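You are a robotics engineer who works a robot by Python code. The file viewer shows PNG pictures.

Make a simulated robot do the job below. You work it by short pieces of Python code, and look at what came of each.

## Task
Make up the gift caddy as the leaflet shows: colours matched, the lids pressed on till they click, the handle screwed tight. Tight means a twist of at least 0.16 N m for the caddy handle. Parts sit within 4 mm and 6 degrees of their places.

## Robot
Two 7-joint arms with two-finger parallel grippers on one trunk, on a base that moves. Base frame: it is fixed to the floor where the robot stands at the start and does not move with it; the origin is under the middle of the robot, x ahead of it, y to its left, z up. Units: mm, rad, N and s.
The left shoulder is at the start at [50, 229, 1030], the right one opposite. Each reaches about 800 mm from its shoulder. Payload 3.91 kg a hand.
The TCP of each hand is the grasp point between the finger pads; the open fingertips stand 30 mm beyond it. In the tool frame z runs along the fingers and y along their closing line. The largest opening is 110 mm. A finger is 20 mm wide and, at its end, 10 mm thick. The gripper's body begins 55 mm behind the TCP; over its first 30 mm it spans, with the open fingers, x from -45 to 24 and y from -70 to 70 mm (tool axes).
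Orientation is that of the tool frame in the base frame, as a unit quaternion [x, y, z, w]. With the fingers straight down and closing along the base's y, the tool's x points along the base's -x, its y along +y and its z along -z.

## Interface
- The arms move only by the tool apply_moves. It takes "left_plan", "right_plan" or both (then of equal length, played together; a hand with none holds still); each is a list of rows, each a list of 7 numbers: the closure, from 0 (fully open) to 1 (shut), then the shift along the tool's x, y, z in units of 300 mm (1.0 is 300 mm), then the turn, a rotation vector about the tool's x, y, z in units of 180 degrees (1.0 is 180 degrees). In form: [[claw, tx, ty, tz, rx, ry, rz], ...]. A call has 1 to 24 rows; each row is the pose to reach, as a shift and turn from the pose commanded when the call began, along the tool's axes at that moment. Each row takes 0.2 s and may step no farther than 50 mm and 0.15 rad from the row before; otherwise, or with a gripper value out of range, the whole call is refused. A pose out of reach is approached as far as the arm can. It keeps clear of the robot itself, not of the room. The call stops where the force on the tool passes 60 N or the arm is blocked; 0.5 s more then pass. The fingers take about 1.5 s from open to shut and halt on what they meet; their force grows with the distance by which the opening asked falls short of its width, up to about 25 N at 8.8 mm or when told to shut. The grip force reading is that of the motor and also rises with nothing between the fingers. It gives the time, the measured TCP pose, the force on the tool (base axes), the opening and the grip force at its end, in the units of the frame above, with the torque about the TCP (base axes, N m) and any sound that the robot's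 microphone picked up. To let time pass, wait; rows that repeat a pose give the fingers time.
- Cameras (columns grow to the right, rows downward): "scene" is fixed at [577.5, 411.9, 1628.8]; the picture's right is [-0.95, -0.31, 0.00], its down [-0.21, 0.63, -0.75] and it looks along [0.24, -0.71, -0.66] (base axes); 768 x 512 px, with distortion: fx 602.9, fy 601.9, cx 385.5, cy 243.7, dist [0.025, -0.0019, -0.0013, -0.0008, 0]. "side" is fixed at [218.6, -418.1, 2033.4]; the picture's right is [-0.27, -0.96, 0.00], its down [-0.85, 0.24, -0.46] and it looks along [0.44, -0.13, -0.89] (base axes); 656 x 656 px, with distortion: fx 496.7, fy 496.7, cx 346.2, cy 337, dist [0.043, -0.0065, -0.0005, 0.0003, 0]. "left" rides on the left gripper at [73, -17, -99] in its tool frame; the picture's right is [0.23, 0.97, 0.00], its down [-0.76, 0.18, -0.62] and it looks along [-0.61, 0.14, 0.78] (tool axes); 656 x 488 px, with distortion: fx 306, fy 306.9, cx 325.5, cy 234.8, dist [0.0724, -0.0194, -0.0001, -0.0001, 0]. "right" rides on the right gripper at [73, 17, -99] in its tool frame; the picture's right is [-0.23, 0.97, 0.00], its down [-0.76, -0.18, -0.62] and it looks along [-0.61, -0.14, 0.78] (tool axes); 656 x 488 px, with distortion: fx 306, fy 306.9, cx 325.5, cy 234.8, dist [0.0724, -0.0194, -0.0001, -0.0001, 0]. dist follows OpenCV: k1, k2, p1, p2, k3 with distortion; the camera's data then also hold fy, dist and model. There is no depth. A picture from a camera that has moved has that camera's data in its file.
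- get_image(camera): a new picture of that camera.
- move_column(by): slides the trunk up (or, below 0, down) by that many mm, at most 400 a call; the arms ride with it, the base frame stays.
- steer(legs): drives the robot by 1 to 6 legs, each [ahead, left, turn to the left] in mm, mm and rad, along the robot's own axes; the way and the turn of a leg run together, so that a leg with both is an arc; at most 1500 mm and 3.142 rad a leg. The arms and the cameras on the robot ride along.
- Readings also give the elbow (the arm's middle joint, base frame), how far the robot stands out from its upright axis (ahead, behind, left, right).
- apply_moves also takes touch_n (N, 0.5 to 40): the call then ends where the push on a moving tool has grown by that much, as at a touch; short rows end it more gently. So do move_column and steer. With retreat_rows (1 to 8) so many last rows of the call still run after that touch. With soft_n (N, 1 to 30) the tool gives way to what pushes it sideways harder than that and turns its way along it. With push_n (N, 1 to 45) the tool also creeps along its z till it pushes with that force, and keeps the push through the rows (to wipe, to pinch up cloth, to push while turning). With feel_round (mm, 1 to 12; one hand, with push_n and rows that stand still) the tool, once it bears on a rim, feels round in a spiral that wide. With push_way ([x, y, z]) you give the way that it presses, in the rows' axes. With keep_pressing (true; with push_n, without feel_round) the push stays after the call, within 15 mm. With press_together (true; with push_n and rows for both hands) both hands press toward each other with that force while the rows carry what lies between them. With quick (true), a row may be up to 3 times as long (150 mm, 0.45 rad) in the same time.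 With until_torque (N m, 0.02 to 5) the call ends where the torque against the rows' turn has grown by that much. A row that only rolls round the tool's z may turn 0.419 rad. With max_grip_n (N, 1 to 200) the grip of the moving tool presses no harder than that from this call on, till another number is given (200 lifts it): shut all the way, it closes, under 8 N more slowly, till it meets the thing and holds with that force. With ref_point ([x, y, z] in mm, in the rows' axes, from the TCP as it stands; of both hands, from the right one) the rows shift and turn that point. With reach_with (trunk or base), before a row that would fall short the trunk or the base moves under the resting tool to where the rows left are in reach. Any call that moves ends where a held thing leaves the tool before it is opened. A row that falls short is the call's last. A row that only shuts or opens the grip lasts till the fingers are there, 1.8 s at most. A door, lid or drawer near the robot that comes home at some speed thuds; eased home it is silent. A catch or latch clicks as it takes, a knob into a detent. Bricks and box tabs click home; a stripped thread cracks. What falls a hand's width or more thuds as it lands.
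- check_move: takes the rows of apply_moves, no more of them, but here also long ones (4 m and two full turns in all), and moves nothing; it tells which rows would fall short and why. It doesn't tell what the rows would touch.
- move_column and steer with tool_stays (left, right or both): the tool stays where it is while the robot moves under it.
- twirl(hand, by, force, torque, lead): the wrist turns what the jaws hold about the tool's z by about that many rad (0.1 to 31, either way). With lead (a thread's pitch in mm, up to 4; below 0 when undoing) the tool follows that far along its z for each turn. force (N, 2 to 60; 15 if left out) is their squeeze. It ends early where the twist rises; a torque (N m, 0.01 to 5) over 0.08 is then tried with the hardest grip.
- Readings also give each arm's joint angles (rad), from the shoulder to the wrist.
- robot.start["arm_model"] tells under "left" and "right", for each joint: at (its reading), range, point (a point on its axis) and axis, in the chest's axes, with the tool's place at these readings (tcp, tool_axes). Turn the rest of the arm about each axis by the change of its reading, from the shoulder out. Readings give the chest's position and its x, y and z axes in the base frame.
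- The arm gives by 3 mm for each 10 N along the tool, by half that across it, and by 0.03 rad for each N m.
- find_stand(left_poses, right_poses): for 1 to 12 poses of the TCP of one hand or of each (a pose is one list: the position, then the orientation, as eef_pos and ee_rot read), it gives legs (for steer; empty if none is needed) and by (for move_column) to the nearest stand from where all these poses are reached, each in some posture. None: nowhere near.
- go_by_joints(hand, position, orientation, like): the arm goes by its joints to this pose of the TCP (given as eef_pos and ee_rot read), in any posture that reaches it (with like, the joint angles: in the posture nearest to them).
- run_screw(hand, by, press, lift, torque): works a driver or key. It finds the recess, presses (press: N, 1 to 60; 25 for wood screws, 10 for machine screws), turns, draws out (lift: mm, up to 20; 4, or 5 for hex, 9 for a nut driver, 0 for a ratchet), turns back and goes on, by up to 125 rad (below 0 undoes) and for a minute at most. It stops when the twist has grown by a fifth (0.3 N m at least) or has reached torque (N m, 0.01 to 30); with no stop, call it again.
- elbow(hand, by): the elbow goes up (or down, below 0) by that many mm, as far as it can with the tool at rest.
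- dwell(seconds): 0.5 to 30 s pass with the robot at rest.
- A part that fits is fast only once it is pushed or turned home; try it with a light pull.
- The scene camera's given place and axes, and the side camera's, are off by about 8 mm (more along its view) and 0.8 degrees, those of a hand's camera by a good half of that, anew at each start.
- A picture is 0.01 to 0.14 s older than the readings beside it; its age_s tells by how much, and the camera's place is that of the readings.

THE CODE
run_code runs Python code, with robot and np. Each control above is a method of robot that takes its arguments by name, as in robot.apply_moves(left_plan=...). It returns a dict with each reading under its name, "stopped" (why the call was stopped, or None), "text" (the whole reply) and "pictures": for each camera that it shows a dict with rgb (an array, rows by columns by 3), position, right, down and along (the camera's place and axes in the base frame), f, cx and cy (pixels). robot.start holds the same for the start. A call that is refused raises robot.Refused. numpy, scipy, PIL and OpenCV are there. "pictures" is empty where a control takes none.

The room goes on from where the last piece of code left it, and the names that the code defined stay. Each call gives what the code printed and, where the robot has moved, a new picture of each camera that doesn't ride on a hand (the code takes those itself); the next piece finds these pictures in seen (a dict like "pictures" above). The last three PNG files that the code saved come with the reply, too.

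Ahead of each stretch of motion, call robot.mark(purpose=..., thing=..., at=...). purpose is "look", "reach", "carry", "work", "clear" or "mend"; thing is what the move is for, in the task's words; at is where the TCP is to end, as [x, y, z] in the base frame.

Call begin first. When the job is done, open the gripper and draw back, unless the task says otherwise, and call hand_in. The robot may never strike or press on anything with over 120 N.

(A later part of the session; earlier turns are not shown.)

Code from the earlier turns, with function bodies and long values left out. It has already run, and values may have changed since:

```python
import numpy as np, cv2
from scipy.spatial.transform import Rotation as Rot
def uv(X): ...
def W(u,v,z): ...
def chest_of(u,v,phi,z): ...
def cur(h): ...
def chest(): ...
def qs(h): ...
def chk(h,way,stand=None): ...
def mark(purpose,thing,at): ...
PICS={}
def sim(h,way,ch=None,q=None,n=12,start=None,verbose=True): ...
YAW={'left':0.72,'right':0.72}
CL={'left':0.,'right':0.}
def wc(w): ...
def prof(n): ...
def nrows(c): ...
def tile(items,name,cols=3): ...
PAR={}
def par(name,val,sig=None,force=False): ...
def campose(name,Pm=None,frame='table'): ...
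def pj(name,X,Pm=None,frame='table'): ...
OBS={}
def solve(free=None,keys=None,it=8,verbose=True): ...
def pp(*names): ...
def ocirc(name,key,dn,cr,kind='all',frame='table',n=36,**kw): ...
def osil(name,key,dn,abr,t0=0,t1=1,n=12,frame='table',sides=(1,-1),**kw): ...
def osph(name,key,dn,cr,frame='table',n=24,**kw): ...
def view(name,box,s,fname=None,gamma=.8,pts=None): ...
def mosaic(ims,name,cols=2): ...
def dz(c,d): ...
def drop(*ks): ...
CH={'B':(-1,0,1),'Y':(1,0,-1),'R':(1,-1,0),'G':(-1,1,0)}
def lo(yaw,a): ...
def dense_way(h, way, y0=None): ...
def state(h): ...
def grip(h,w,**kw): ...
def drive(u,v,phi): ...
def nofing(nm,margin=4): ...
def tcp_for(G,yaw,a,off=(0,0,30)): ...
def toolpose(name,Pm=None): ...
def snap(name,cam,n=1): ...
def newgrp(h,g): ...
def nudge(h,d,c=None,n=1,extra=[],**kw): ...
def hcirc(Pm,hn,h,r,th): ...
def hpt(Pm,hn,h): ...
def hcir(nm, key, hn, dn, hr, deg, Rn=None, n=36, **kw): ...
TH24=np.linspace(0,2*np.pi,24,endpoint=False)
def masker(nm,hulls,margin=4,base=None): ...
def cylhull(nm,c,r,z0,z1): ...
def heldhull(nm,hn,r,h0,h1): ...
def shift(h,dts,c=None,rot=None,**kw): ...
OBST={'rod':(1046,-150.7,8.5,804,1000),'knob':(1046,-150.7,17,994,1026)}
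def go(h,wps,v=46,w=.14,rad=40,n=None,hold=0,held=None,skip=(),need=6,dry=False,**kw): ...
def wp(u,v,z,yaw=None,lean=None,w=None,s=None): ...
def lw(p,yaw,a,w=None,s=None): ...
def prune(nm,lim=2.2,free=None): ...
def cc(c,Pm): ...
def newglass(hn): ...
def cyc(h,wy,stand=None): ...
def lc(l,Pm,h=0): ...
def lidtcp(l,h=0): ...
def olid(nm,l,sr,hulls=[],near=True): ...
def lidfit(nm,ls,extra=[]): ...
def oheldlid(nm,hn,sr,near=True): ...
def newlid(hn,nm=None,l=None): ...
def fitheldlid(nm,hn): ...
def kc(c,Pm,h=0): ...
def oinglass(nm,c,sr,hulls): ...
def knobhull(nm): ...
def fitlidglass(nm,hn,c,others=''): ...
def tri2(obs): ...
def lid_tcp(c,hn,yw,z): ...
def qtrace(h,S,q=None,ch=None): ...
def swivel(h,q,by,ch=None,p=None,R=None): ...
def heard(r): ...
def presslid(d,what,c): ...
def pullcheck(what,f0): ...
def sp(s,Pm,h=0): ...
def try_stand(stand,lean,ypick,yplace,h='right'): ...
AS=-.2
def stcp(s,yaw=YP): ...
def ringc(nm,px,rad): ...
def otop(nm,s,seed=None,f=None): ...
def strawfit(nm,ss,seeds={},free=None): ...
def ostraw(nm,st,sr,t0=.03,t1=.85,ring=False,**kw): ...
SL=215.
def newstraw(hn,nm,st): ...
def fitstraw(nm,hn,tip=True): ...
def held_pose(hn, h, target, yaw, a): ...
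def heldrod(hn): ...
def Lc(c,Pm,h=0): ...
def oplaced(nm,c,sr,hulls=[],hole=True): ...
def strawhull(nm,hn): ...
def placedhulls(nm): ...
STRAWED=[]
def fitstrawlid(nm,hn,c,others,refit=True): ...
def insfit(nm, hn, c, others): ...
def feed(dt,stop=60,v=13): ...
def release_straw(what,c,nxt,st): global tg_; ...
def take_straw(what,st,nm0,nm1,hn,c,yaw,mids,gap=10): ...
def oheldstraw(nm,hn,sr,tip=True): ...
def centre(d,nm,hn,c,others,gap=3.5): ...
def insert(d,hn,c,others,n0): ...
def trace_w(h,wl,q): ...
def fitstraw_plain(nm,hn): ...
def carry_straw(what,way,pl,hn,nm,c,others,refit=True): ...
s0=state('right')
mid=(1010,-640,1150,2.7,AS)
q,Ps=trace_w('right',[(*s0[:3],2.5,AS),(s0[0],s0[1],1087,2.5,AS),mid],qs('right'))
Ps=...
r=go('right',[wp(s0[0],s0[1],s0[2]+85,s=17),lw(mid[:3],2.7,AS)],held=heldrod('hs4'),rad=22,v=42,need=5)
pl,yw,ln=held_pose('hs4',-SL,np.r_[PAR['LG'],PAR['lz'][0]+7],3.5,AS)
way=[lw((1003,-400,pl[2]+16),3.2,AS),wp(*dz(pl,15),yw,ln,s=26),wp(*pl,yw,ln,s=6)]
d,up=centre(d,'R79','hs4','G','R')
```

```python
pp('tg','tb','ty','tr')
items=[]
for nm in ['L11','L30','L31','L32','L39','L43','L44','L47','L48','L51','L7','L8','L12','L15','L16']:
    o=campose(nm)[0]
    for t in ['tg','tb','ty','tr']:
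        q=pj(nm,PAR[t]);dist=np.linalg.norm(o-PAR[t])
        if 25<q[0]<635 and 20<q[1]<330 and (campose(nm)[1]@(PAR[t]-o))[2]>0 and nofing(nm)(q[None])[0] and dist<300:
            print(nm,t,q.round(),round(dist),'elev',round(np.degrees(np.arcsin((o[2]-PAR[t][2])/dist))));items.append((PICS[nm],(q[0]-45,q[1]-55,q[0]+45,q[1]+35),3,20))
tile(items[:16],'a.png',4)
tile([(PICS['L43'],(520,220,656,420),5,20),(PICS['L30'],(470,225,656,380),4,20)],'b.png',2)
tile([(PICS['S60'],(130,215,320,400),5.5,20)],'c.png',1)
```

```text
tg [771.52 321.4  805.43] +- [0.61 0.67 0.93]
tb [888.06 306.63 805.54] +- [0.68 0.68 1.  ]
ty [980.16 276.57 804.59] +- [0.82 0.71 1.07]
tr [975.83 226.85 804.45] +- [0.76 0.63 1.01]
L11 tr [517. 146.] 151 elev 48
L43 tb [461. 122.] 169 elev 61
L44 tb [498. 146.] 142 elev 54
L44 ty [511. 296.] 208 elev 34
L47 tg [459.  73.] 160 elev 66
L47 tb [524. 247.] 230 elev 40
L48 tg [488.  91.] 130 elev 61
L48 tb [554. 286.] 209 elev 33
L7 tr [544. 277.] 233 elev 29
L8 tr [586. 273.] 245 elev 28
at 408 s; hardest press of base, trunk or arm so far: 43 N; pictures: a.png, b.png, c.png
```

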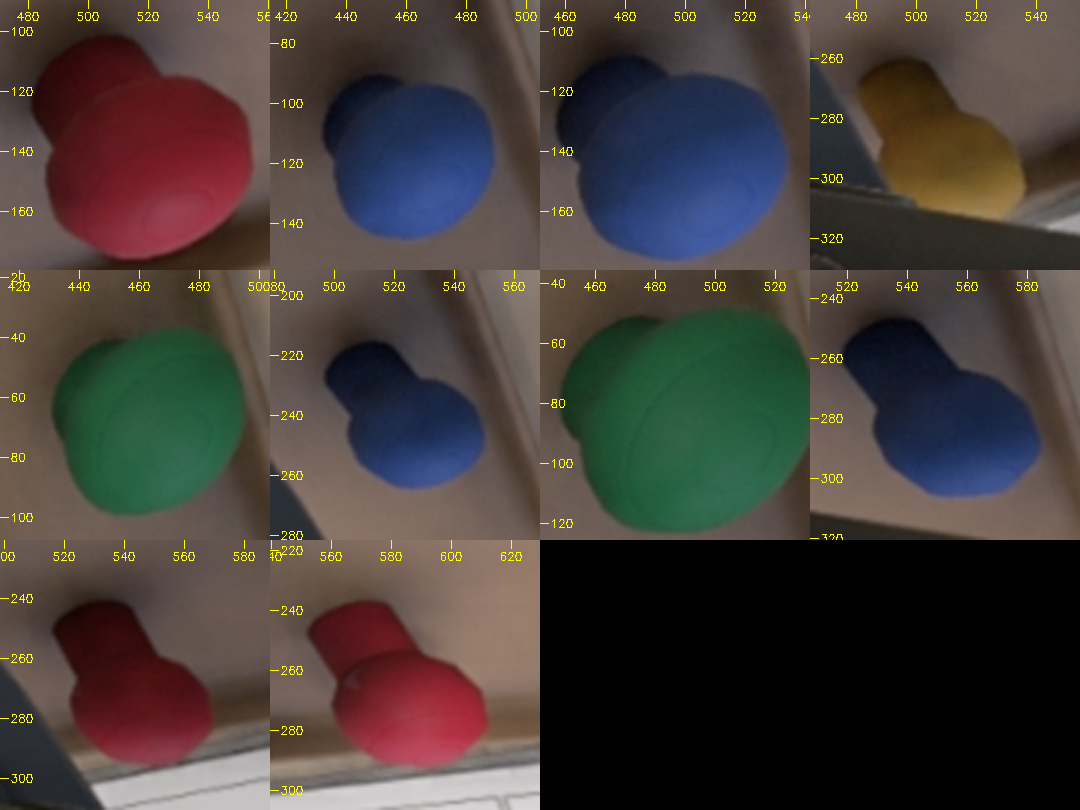

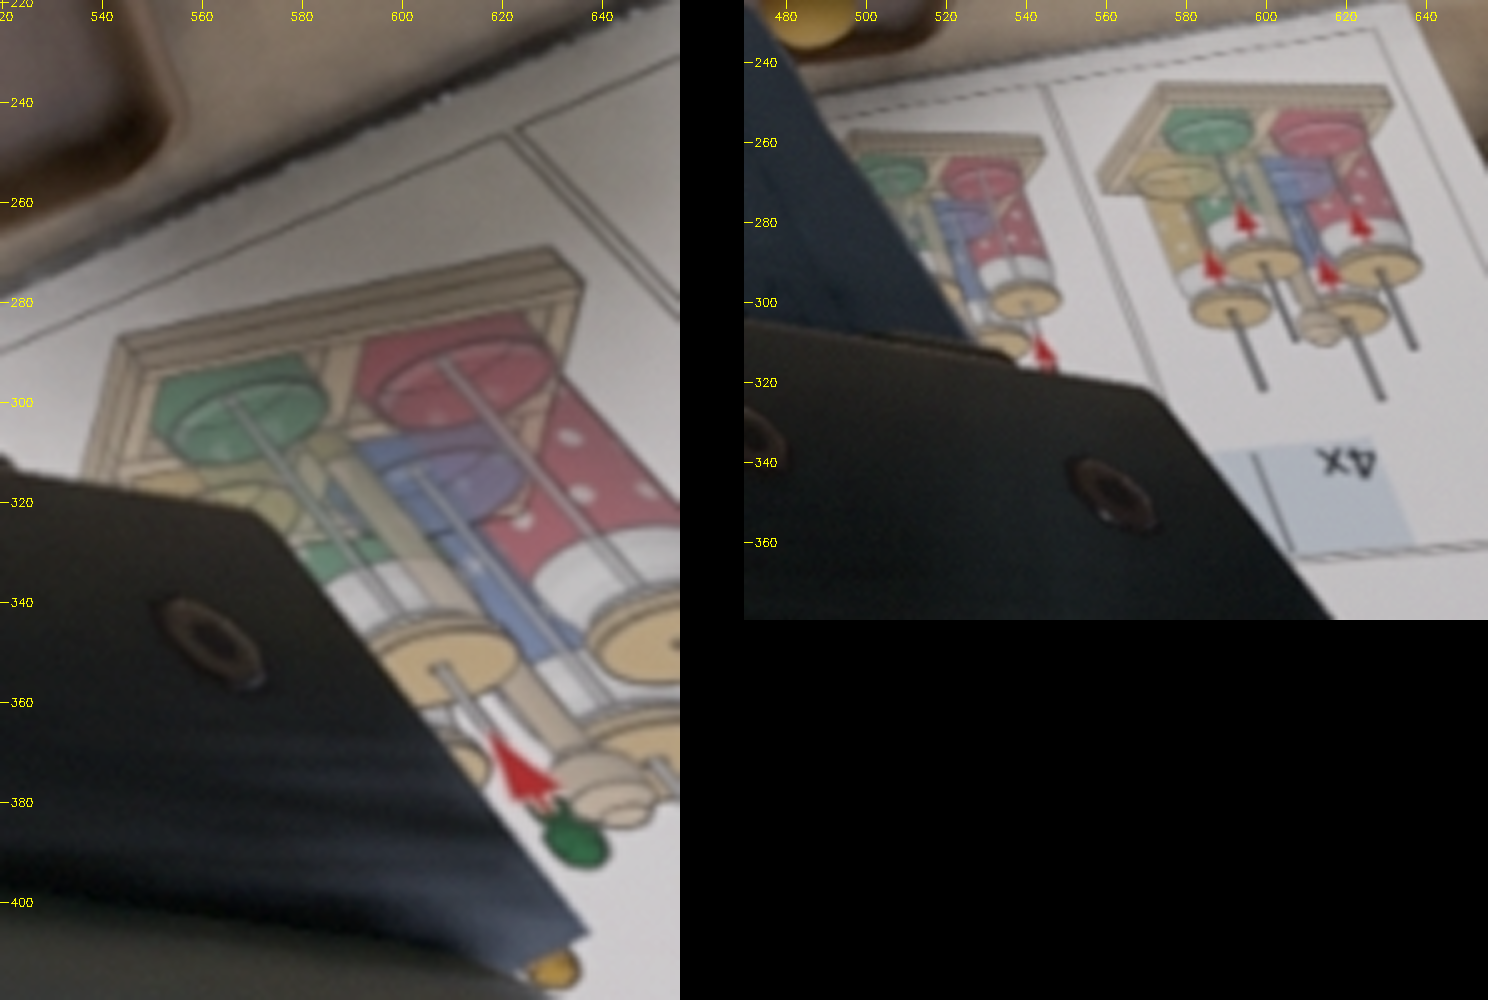

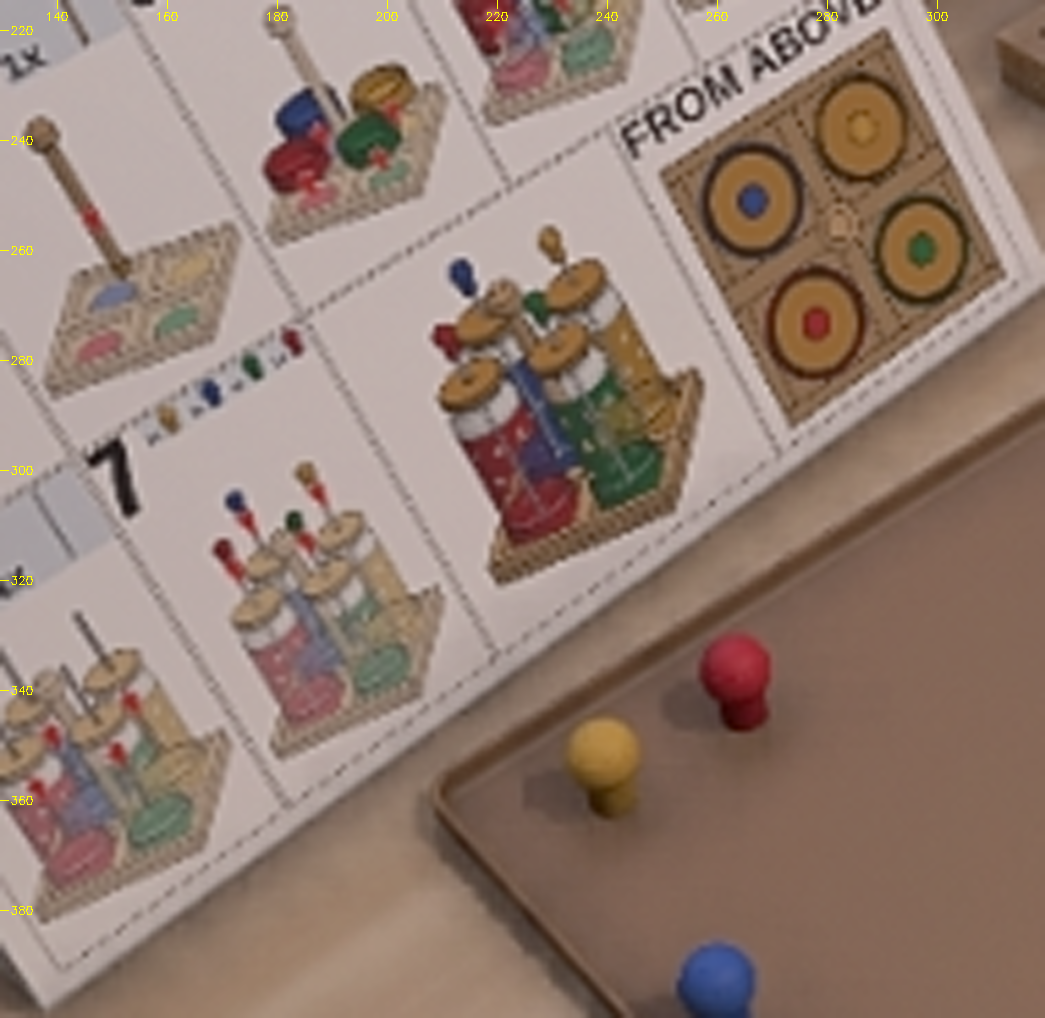

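```python
TP={'G':'tg','B':'tb','Y':'ty','R':'tr'}
drop(*[k for k in list(OBS) if k[1] in TP.values() and k[0].startswith('L')])
par('tq',[805.3,11.3,7.5,782.3],[2,1.5,1.5,.5],True)   # ball centre z, ball r, stem r, foot z
for c,t in TP.items(): par('T'+c,PAR[t][:2],2,True)
def tc(c,Pm,z=None): return np.r_[Pm['T'+c],Pm['tq'][0] if z is None else z]
def sphhull(nm,X,r,frame='table'):
    o=campose(nm,None,frame)[0];w=o-X;w/=np.linalg.norm(w);e1=np.cross(w,[0,1.,0]);e1/=np.linalg.norm(e1);e2=np.cross(w,e1)
    return pj(nm,X+r*(np.cos(TH24)[:,None]*e1+np.sin(TH24)[:,None]*e2),None,frame)
print(CH)
def otopper(nm,c,sr):
    d=['T'+c,'tq'];stem=cylhull(nm,PAR['T'+c],PAR['tq'][2],PAR['tq'][3],800)
    osph(nm,'T%ss'%c,d,lambda Pm:(tc(c,Pm),Pm['tq'][1]),n=36,search=sr,minc=2,chan=CH[c],keep=masker(nm,[stem],2,nofing(nm)),s=.5)
    kp=masker(nm,[sphhull(nm,tc(c,PAR),PAR['tq'][1])],2,nofing(nm))
    ocirc(nm,'T%sf'%c,d,lambda Pm:(tc(c,Pm,Pm['tq'][3]),Pm['tq'][2]),(-75,75),search=sr,minc=1.5,chan=CH[c],keep=kp,s=.6)
    osil(nm,'T%sw'%c,d,lambda Pm:(tc(c,Pm,Pm['tq'][3]),tc(c,Pm,796),Pm['tq'][2]),.1,.9,n=8,search=sr,minc=1.5,chan=CH[c],keep=kp,s=.6)
TPP=[('L11','R'),('L43','B'),('L44','B'),('L44','Y'),('L47','G'),('L47','B'),('L48','G'),('L48','B'),('L7','R'),('L8','R'),('L30','B'),('L31','R'),('R55','R'),('R55','Y')]
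fr=['tq','TG','TB','TY','TR']
for sr in (5,3,2):
    for nm,c in TPP: otopper(nm,c,sr)
    solve(free=fr,verbose=sr==2)
pp(*fr)
ims=[]
for nm,c in TPP[:9]:
    q=pj(nm,tc(c,PAR));ims.append(view(nm,(q[0]-48,q[1]-55,q[0]+48,q[1]+41),3.6))
mosaic(ims,'a.png',3)
```

```text
{'B': (-1, 0, 1), 'Y': (1, 0, -1), 'R': (1, -1, 0), 'G': (-0.6, 1, -0.6)}
rms 1.32 worst [(('L44', 'TBs'), np.float64(3.0)), (('L44', 'TBw-'), np.float64(3.0)), (('R55', 'TYf'), np.float64(2.4)), (('L11', 'TRw-'), np.float64(2.1)), (('L31', 'TRs'), np.float64(2.0)), (('L47', 'TBw-'), np.float64(2.0))]
tq [804.91  11.18   7.31 782.62] +- [0.08 0.02 0.03 0.09]
TG [771.77 323.21] +- [0.05 0.04]
TB [888.5  307.45] +- [0.07 0.03]
TY [980.63 276.24] +- [0.16 0.07]
TR [976.07 227.07] +- [0.09 0.04]
at 408 s; hardest press of base, trunk or arm so far: 43 N; pictures: a.png
```

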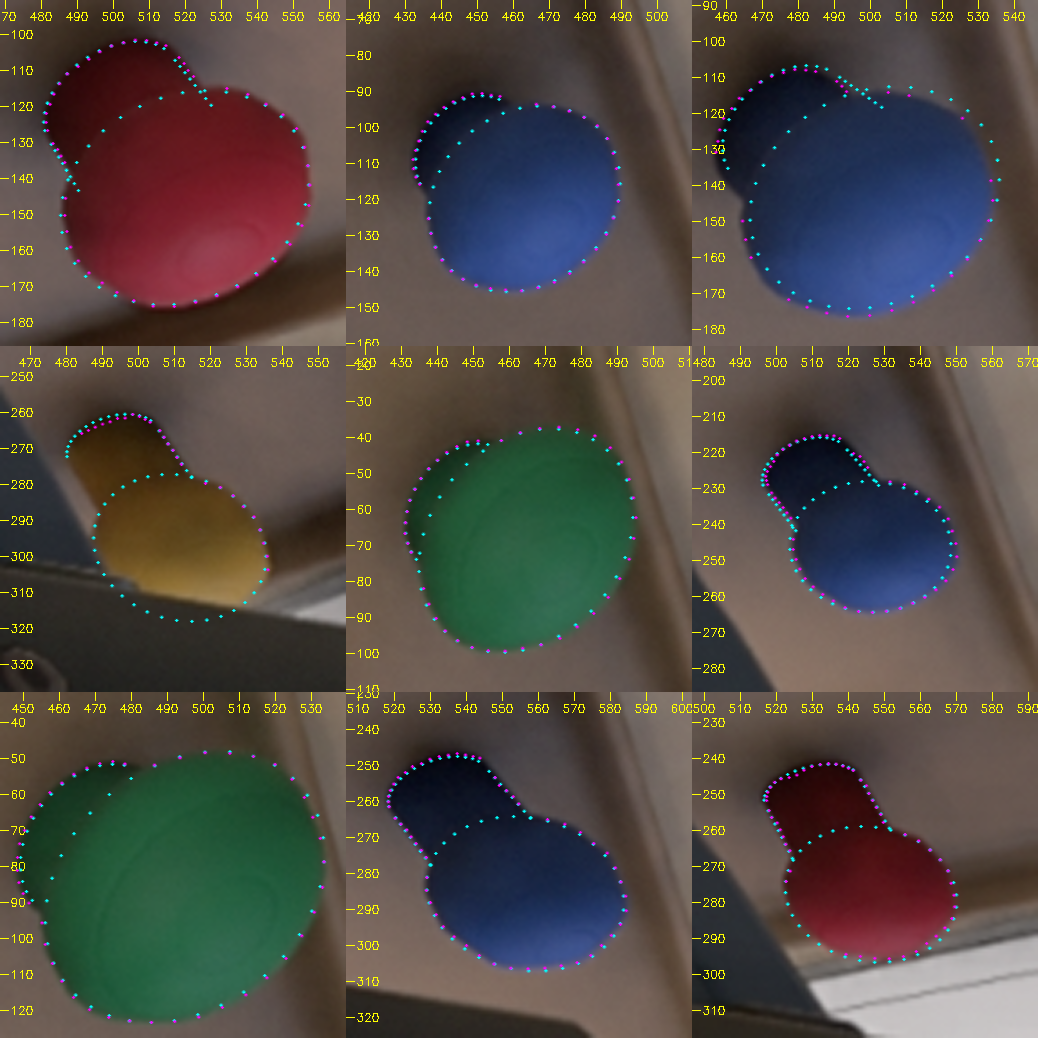

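```python
AT=.25
def ttcp(c,yaw): return tcp_for(tc(c,PAR),yaw,AT,(0,0,22))
def try_top(stand,yp,ypl,mid,h='left',check=True):
    ch=chest_of(*stand);c0,Rm0=chest();M=ch[1]@Rm0.T;p0,Ra=cur(h);p0=ch[0]+M@(p0-c0);Ra=Rot.from_matrix(M)*Ra
    q=qs(h);print(stand,uv(p0).round())
    for c in 'YBGR':
        g=ttcp(c,yp);K=tcp_for(np.r_[PAR['L'+c],1064],ypl,AT,(0,0,22));m=(g[0]*.5+mid[0]*.5,*mid[1:])
        wy=[(*dz(g,80),yp,AT),(*g,yp,AT),(*dz(g,50),yp,AT),(*m,0,AT),(K[0]-30,K[1]+70,K[2]+5,ypl,AT),(*K,ypl,AT),(*dz(K,-40),ypl,AT),(*K,ypl,AT),(*m,0,AT)]
        rs=sim(h,[(W(*w_[:3]),lo(w_[3],w_[4])) for w_ in wy],ch,q=q,n=12,start=(p0,Ra),verbose=False)
        q=rs[-1][0];p0,Ra=W(*wy[-1][:3]),lo(*wy[-1][3:]);Q=np.array([x[0] for x in rs])
        print('  ',c,'min',Q.min(0).round(2),'max',Q.max(0).round(2),'elb',uv(rs[5][1][3]).round(), chk(h,dense_way(h,wy,YAW[h]+stand[2]-.82),stand)['text'][:90] if check else '')
try_top((404,-215,-.3,1162),.6,-.4,(930,130,1060))
try_top((404,-230,-.585,1162),.6,-.4,(930,130,1060))
try_top((404,-190,-.15,1162),.6,-.4,(930,130,1060))
```

```text
(404, -215, -0.3, 1162) [ 737.  275. 1023.]
   Y min [ 0.26  0.32 -0.79  0.92  0.88 -1.93  0.27] max [ 1.45  1.45 -0.24  1.76  1.33 -1.16  0.79] elb [ 829.  -20. 1139.] every row is in reach
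   B min [-1.05  1.4  -1.    1.08  1.4  -1.8   0.15] max [ 0.36  2.57  0.8   1.94  2.14 -0.7   0.89] elb [ 789.   70. 1294.] every row is in reach
   G min [-1.03  0.54  0.78  1.51  0.7  -1.96  0.28] max [-0.27  2.57  1.13  2.15  1.98 -1.14  0.73] elb [ 784.   69. 1304.] every row is in reach
   R min [-1.06  1.71  0.32  1.43  1.5  -1.48  0.45] max [-0.28  2.37  0.75  1.78  1.99 -0.74  1.05] elb [ 744.  136. 1319.] every row is in reach
(404, -230, -0.585, 1162) [ 862.  146. 1023.]
   Y min [-0.75  1.82 -1.37  1.33  2.   -1.09  0.29] max [ 0.62  2.43  0.39  1.86  2.22 -0.55  0.61] elb [ 820.    5. 1335.] every row is in reach
   B min [-0.56  2.01 -1.8   1.43  1.96 -1.21  0.2 ] max [ 0.75  2.42  0.26  2.02  2.12 -0.41  0.55] elb [ 797.   78. 1319.] every row is in reach
   G min [ 0.89  0.99 -2.12  1.75  1.21 -2.01  0.37] max [ 1.13  2.49 -0.35  2.2   1.85 -0.37  0.77] elb [ 854.   49. 1100.] every row is in reach
   R min [ 0.88  1.36 -1.63  1.51  1.43 -1.83  0.4 ] max [ 1.01  2.15 -0.55  1.98  1.79 -0.7   0.94] elb [ 799.  144. 1135.] every row is in reach
(404, -190, -0.15, 1162) [ 660.  344. 1023.]
   Y min [ 0.55 -0.07 -0.84  0.37  0.85 -1.99  0.1 ] max [ 1.63  1.02 -0.38  1.67  1.1  -1.4   0.72] elb [ 786.  -53. 1193.] every row is in reach
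   B min [-0.06  0.23 -0.81  0.77  0.9  -1.98  0.1 ] max [ 1.5   1.46 -0.07  1.87  1.26 -1.22  0.88] elb [ 798.   40. 1154.] every row is in reach
   G min [-1.15  1.68 -1.04  1.54  1.28 -1.57  0.68] max [ 0.31  2.57  1.31  2.09  1.77 -0.61  1.14] elb [ 757.  143. 1267.] every row is in reach
   R min [-1.15  1.99  0.07  1.36  1.58 -1.36  0.32] max [-0.48  2.57  1.13  1.68  2.24 -0.48  1.08] elb [ 749.  145. 1284.] every row is in reach
at 408 s; hardest press of base, trunk or arm so far: 43 N; pictures: scene, side
```

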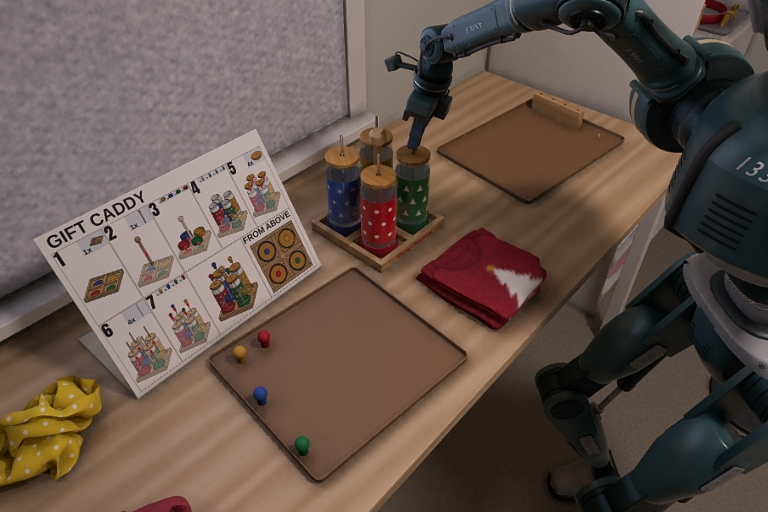

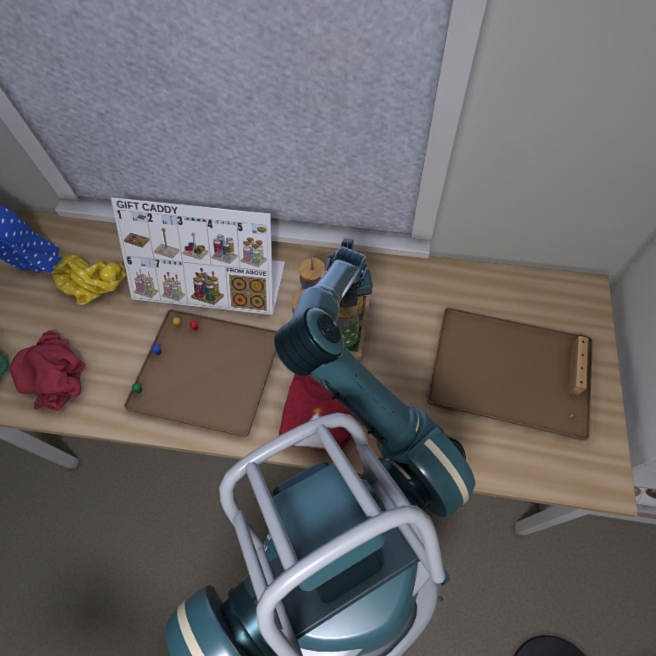

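```python
STRAWED.append('G');OBST['xG']=(*PAR['LG'],4,971,1018)
s0=state('right');mark('clear','fourth straw',W(930,-265,1088))
r=grip('right',26);s0=state('right')
way=[wp(s0[0],s0[1],1084,s=20),lw((925,-270,1088),3.5,0,90)]
Sd=go('right',way,rad=24,dry=True);qtrace('right',Sd['right'])
r=go('right',way,rad=24,need=4);assert not r['stopped']
snap('S83','scene',2)
mark('reach','yellow topper',W(862,141,1023))
r=drive(404,-235,-.585);print(r['stopped'],[l for l in r['text'].split('\n') if 'trunk' in l])
newgrp('left','gL83');snap('L83','left',1);view('L83',(0,0,656,488),1.5,'a.png');tile([(PICS['S83'],(315,100,445,260),6,10)],'b.png',1)
```

```text
> hardest press of base, trunk or arm so far: 43 N
right uvz [ 991.1 -204.1 1017.3] yaw 3.498 lean -0.191 -0.068 w 25.8 gf 0.1 F [-0.6  0.2  0. ] T [0.03 0.01 0.02] 
    q [2.321, -0.281, 2.388, 1.81, 1.002, 0.819, -0.595] elb [ 697. -194. 1358.] chest z 1161.9 t 408.2
  clear [('xG', (8.9, 'finger', 0)), ('cG', (17.9, 'tip', 0)), ('knob', (37.8, 'tip', 0)), ('cR', (45.6, 'tip', 0))]
  rows 8
  qmin [ 2.34 -0.35  2.26  1.73  0.77  0.87 -0.61] qmax [ 2.52 -0.29  2.37  1.96  0.97  1.12 -0.5 ] elb [ 654. -215. 1396.]
  clear [('xG', (8.9, 'finger', 0)), ('cG', (17.9, 'tip', 0)), ('knob', (37.8, 'tip', 0)), ('cR', (45.6, 'tip', 0))]
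  rows 8
  > hardest press of base, trunk or arm so far: 43 N
right uvz [ 925.  -270.5 1088.7] yaw 3.501 lean 0.001 -0.004 w 89.4 gf 0.0 F [ 0.9  0.9 -0.7] T [-0.02  0.01  0.01] 
    q [2.524, -0.34, 2.26, 1.962, 0.766, 1.117, -0.613] elb [ 655. -216. 1397.] chest z 1161.5 t 410.4
  > hardest press of base, trunk or arm so far: 43 N
left uvz [ 868.   136.  1021.6] yaw -0.908 lean 0.001 -0.004 w 49.4 gf 0.1 F [ 0.9 -0.7 -0.3] T [-0.03 -0.01  0.01] 
    q [0.714, 2.37, -1.134, 2.002, 2.033, -1.152, -0.642] elb [ 593.  192. 1330.] chest z 1162.7 t 415.1
right uvz [ 496.4 -756.  1088.8] yaw 2.053 lean -0.006 0.000 w 89.4 gf 0.0 F [-0.9 -0.6  0.3] T [ 0.   -0.01  0.03] 
    q [2.581, -0.29, 2.334, 1.962, 0.688, 1.063, -0.548] elb [ 496. -487. 1411.] chest z 1162.7 t 415.1
None ['trunk travel left (down, up): [-383.0, 120.0]', 'hardest press of base, trunk or arm so far: 43 N']
at 415 s; hardest press of base, trunk or arm so far: 43 N; pictures: scene, side, a.png, b.png
```

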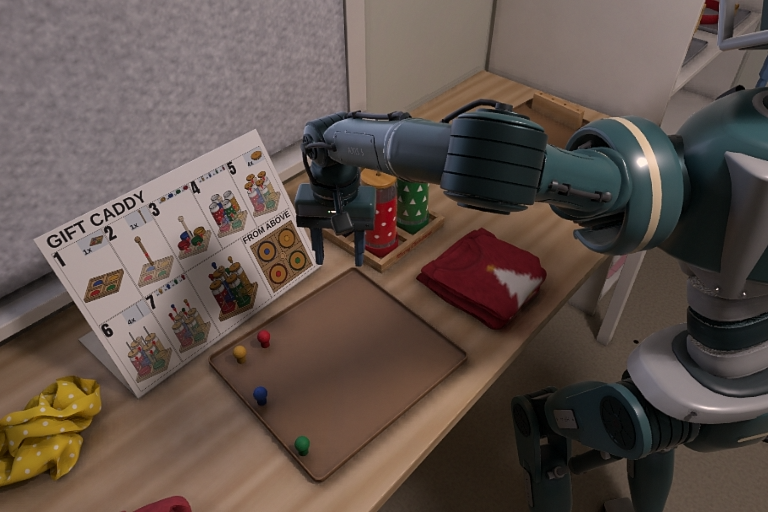

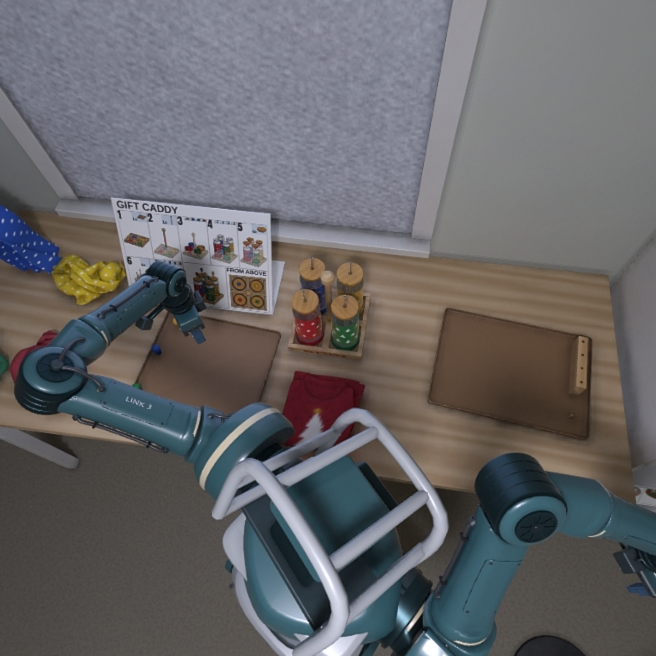

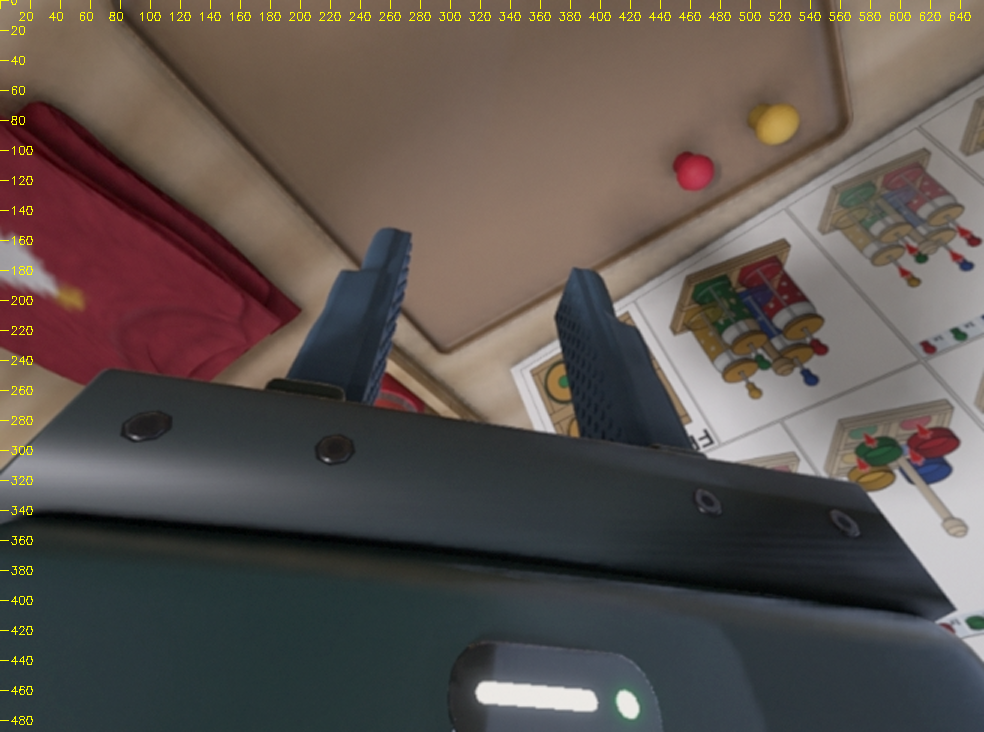

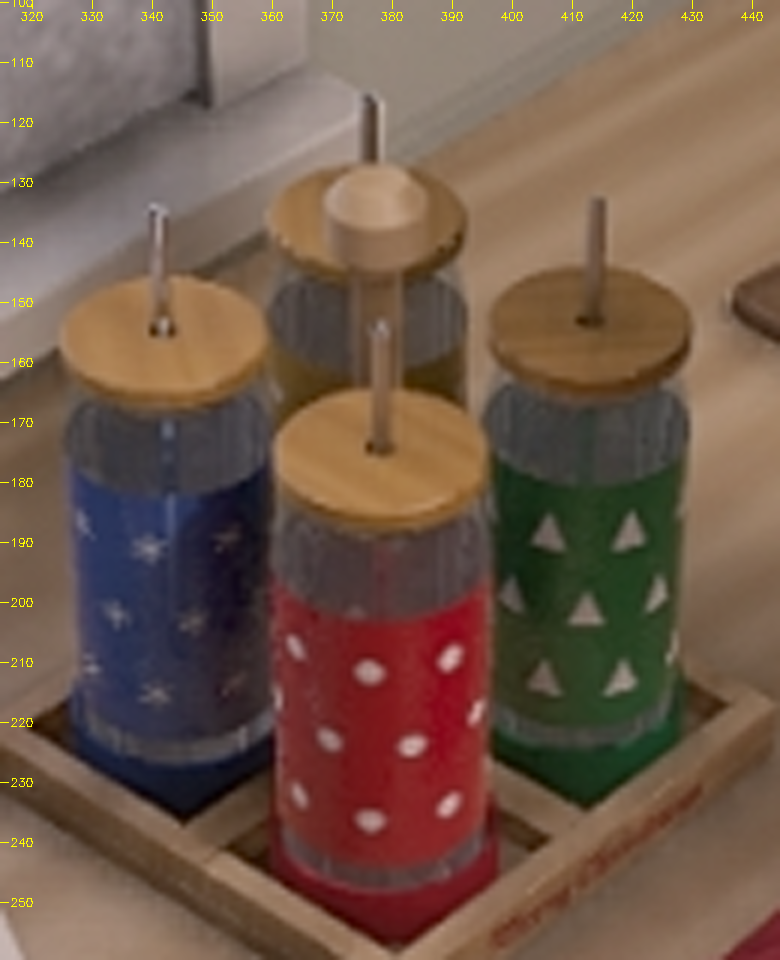

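```python
for c,t in TP.items(): OBST[t]=(*PAR['T'+c],11.5,783,816.5)
YT=.7
tg_=ttcp('Y',YT)
way=[lw(dz(tg_,95)+[-8,-8,0],YT,AT,38),lw(dz(tg_,36),YT,AT,38,s=13)]
Sd=go('left',way+[lw(tg_,YT,AT,38)],rad=30,dry=True,skip=('ty',));qtrace('left',Sd['left'])
mark('reach','yellow topper',W(*tg_))
r=go('left',way,rad=30,v=38);assert not r['stopped']
def topfit(nm,cs,free=[]):
    fr=['pose_'+nm,PICS[nm]['grp']]+free
    for sr in (6,3,2):
        for c in cs: otopper(nm,c,sr)
        solve(free=fr,verbose=sr==2)
    print(prune(nm,2.5,fr));pp(*fr[1:])
newgrp('left','gL84');snap('L84','left',1);topfit('L84','YR');view('L84',(150,60,450,260),3.3,'a.png');
```

```text
clear [('tr', (10.2, 'finger', 18)), ('leaflet', (47.9, 'tip', 18)), ('tb', (48.8, 'finger', 18)), ('tg', (134.3, 'body', 18))]
  rows 19
  qmin [ 0.38  1.83 -1.38  1.32  1.99 -1.12 -0.56] qmax [ 0.69  2.36 -1.15  1.97  2.02 -0.55  0.71] elb [ 731.  189. 1219.]
  clear [('ty', (16.8, 'tip', 16)), ('tr', (21.8, 'tip', 16)), ('tb', (58.4, 'finger', 16)), ('leaflet', (65.4, 'tip', 16))]
  rows 17
  > hardest press of base, trunk or arm so far: 43 N
left uvz [974.5 272.8 863.3] yaw 0.696 lean -0.192 -0.158 w 38.0 gf 0.1 F [ 0.1 -0.3  0.2] T [ 0.03 -0.01  0.02] 
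    q [0.415, 1.915, -1.354, 1.382, 2.005, -0.613, 0.709] elb [ 715.  193. 1244.] chest z 1162.6 t 418.9
rms 0.66 worst [(('L84', 'TRs'), np.float64(0.9)), (('L84', 'TYw+'), np.float64(0.8)), (('L84', 'TYf'), np.float64(0.7)), (('L84', 'TYw-'), np.float64(0.6)), (('L84', 'TYs'), np.float64(0.5)), (('L84', 'TRf'), np.float64(0.3))]
[]
gL84 [ 0.56 -0.53 -1.77] +- [0.57 0.56 0.59]
at 419 s; hardest press of base, trunk or arm so far: 43 N; pictures: scene, side, a.png
```

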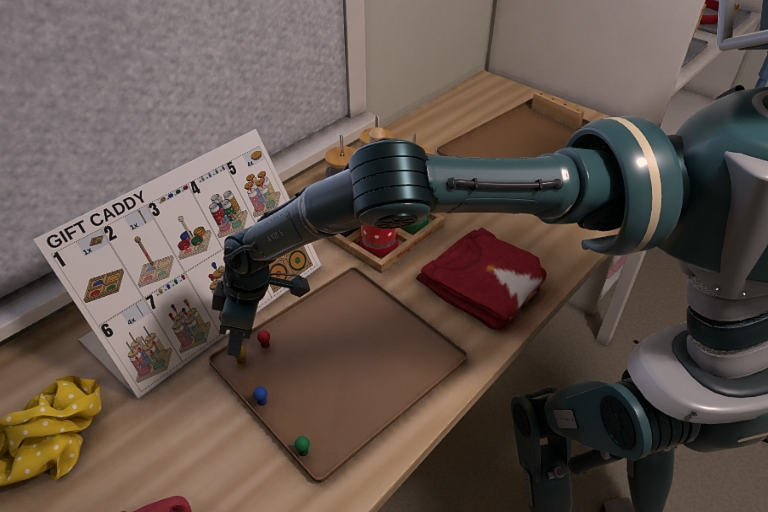

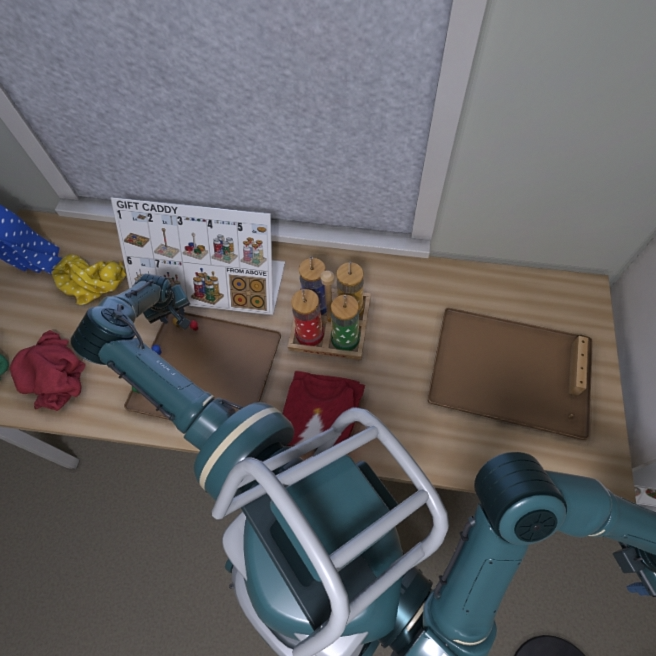

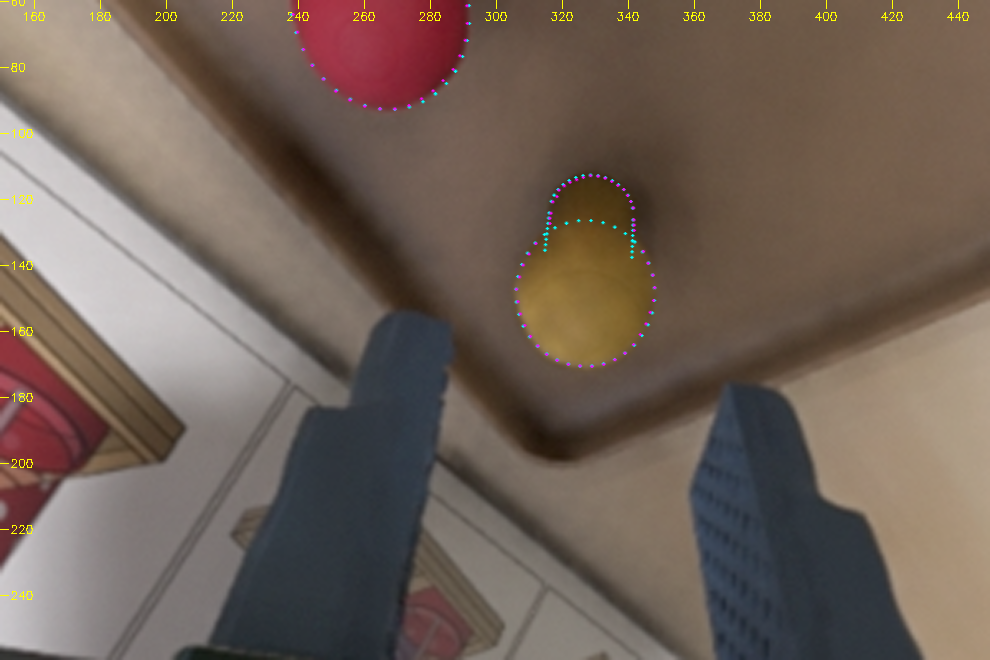

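```python
def descend_open(h,nm,tg,v=11,w=None):
    t,R=toolpose(nm);d=np.array(tg)-t;n=nrows(np.array([0,np.linalg.norm(d)/v]));s=np.cumsum(prof(n));s/=s[-1]
    dts=[np.r_[d[:2]*min(1,2*k),d[2]*k] for k in s];cs=[CL[h]]*n
    if w: cs[-1]=cs[-2]=wc(w)
    return shift(h,dts,cs)
def take_topper(c,nm0,nm1,nm2,hn,yaw,others=''):
    tg=ttcp(c,yaw);r=descend_open('left',nm0,tg,w=31)
    newgrp('left','g'+nm1);snap(nm1,'left',1);topfit(nm1,c+others);t,R=toolpose(nm1);x=R.T@(tc(c,PAR)-t);print('ball in tool',x.round(2))
    if abs(x[1])>.35: r=nudge('left',[0,x[1],0],extra=[1.0])
    else: r=grip('left',0)
    snap(nm2,'left',2);t,R=toolpose(nm2);x=R.T@(tc(c,PAR)-t);u_=R.T@[0,0,1.];print('after',x.round(2))
    par(hn,np.r_[x[0],0,x[2],np.arcsin(u_[1])*1000,-np.arcsin(u_[0])*1000],[.5,.2,.5,25,15],True);fittop(nm2,hn,c);del OBST[TP[c]]
FH=PAR['tq'][0]-PAR['tq'][3]
def oheldtop(nm,hn,c,sr):
    q=PAR['tq'];kp0=nofing(nm,1.5);stem=heldhull(nm,hn,q[2],-FH,-5)
    osph(nm,'hs',[hn],lambda Pm:(Pm[hn][:3],q[1]),frame='tool',n=36,search=sr,minc=2,chan=CH[c],keep=masker(nm,[stem],2,kp0),s=.6)
    kp=masker(nm,[sphhull(nm,PAR[hn][:3],q[1],'tool')],1.5,kp0)
    hcir(nm,'hf',hn,[],lambda Pm:(-FH,q[2]),(-80,80),n=48,search=sr,minc=1.5,chan=CH[c],keep=kp,s=.4)
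    osil(nm,'hw',[hn],lambda Pm:(hpt(Pm,hn,-FH),hpt(Pm,hn,-9),q[2]),.05,.9,n=8,frame='tool',search=sr,minc=1.5,chan=CH[c],keep=kp,s=.5)
def fittop(nm,hn,c):
    for sr in (4,2.5,2): oheldtop(nm,hn,c,sr);solve(free=[hn],verbose=sr==2)
    print(prune(nm,2.5,[hn]));pp(hn);print('foot',hpt(PAR,hn,-FH).round(2))
take_topper('Y','L84','L85','L86','htY',YT,'R');mosaic([view('L85',(270,120,390,250),5),view('L86',(270,120,390,250),5)],'a.png')
```

```text
> hardest press of base, trunk or arm so far: 43 N
left uvz [977.8 272.3 827.4] yaw 0.696 lean -0.191 -0.160 w 31.4 gf 0.1 F [ 0.1 -0.4  0.2] T [-0.    0.01 -0.01] 
    q [0.401, 1.826, -1.382, 1.318, 1.995, -0.565, 0.716] elb [ 730.  190. 1219.] chest z 1162.6 t 420.2
rms 0.65 worst [(('L85', 'TRs'), np.float64(0.9)), (('L85', 'TYs'), np.float64(0.9)), (('L85', 'TYw-'), np.float64(0.6)), (('L85', 'TYf'), np.float64(0.6)), (('L85', 'TRf'), np.float64(0.2)), (('L85', 'TYw+'), np.float64(0.2))]
[]
gL85 [ 0.36 -0.32 -1.27] +- [0.56 0.56 0.57]
ball in tool [ 0.34  1.26 21.8 ]
  > hardest press of base, trunk or arm so far: 43 N
left uvz [976.6 273.5 828.5] yaw 0.696 lean -0.191 -0.160 w 21.5 gf 25.3 F [ 0.4 -0.  -0.1] T [ 0.    0.   -0.02] 
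    q [0.401, 1.827, -1.386, 1.318, 1.998, -0.564, 0.712] elb [ 730.  190. 1219.] chest z 1162.6 t 420.9
after [ 0.13  0.2  22.25]
rms 0.69 worst [(('L86', 'hw-'), np.float64(0.9)), (('L86', 'hw+'), np.float64(0.7)), (('L86', 'hf'), np.float64(0.7)), (('L86', 'hs'), np.float64(0.5))]
[]
htY [  0.07  -0.21  22.11   6.62 242.46] +- [0.23 0.13 0.36 6.93 8.27]
foot [ 5.43 -0.36 43.74]
at 421 s; hardest press of base, trunk or arm so far: 43 N; pictures: scene, side, a.png
```

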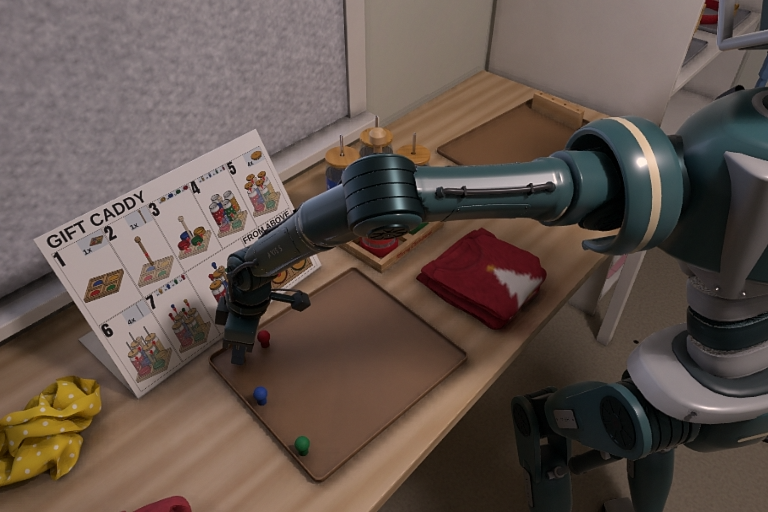

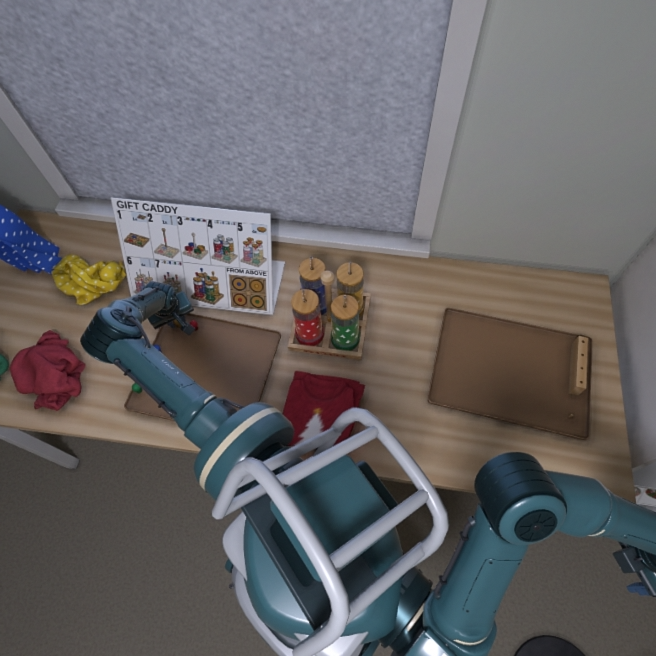

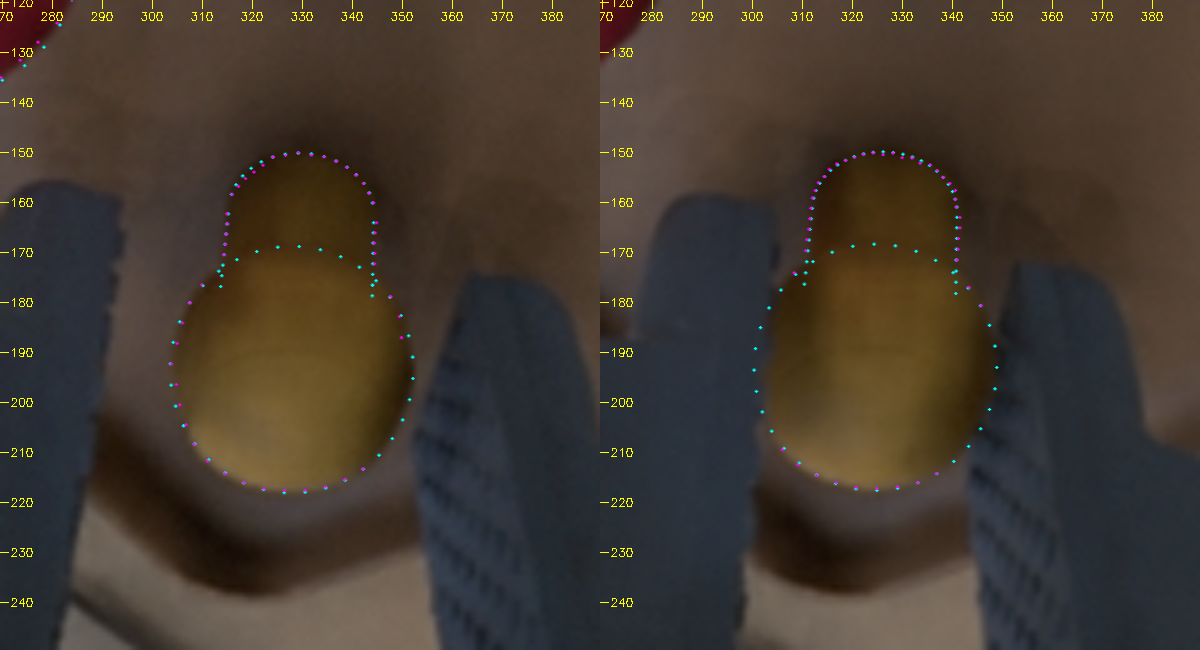

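```python
ZT=1015.7
def heldtop(hn): return np.vstack([hcirc(PAR,hn,h,r_,TH24[::2]) for h,r_ in((-FH,7.3),(-12,7.5),(0,11.2))])
def top_way(c,hn,yaw,mid,pre,gap=22):
    pl,yw,ln=held_pose(hn,-FH,np.r_[PAR['L'+c],ZT+gap],yaw,AT);s0=state('left')
    way=[wp(s0[0],s0[1],s0[2]+48,s=16),lw(mid,(s0[3]+yaw)/2,AT),wp(pl[0]+pre[0],pl[1]+pre[1],pl[2]+pre[2],yw,ln),wp(*dz(pl,pre[2]),yw,ln,s=24),wp(*pl,yw,ln,s=7)]
    Sd=go('left',way,held=heldtop(hn),rad=26,dry=True);qtrace('left',Sd['left']);return way,pl
for mid in [(950,150,1060),(920,170,1070),(970,130,1040)]:
    way,pl=top_way('Y','htY',-.4,mid,(-25,150,13))
```

```text
clear [('tr', (14.0, 'finger', 0)), ('xY', (20.0, 'held', 23)), ('knob', (29.5, 'held', 19)), ('xB', (33.3, 'held', 17))]
  rows 24
  qmin [-0.67  1.86 -1.39  1.34  2.   -1.19  0.24] qmax [ 0.55  2.42  0.36  1.83  2.22 -0.58  0.67] elb [ 821.    2. 1336.]
  clear [('tr', (14.1, 'finger', 0)), ('xY', (20.0, 'held', 23)), ('knob', (29.4, 'held', 19)), ('xB', (33.2, 'held', 17))]
  rows 24
  qmin [-0.66  1.86 -1.39  1.34  2.02 -1.16  0.21] qmax [ 0.61  2.44  0.33  1.88  2.25 -0.58  0.67] elb [ 819.   -2. 1340.]
  clear [('tr', (14.0, 'finger', 0)), ('xY', (20.0, 'held', 22)), ('knob', (29.5, 'held', 18)), ('xB', (33.3, 'held', 16))]
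  rows 23
  qmin [-0.68  1.86 -1.39  1.34  1.94 -1.23  0.25] qmax [ 0.49  2.4   0.4   1.82  2.19 -0.58  0.67] elb [ 823.    6. 1331.]
at 421 s; hardest press of base, trunk or arm so far: 43 N; pictures: scene, side
```

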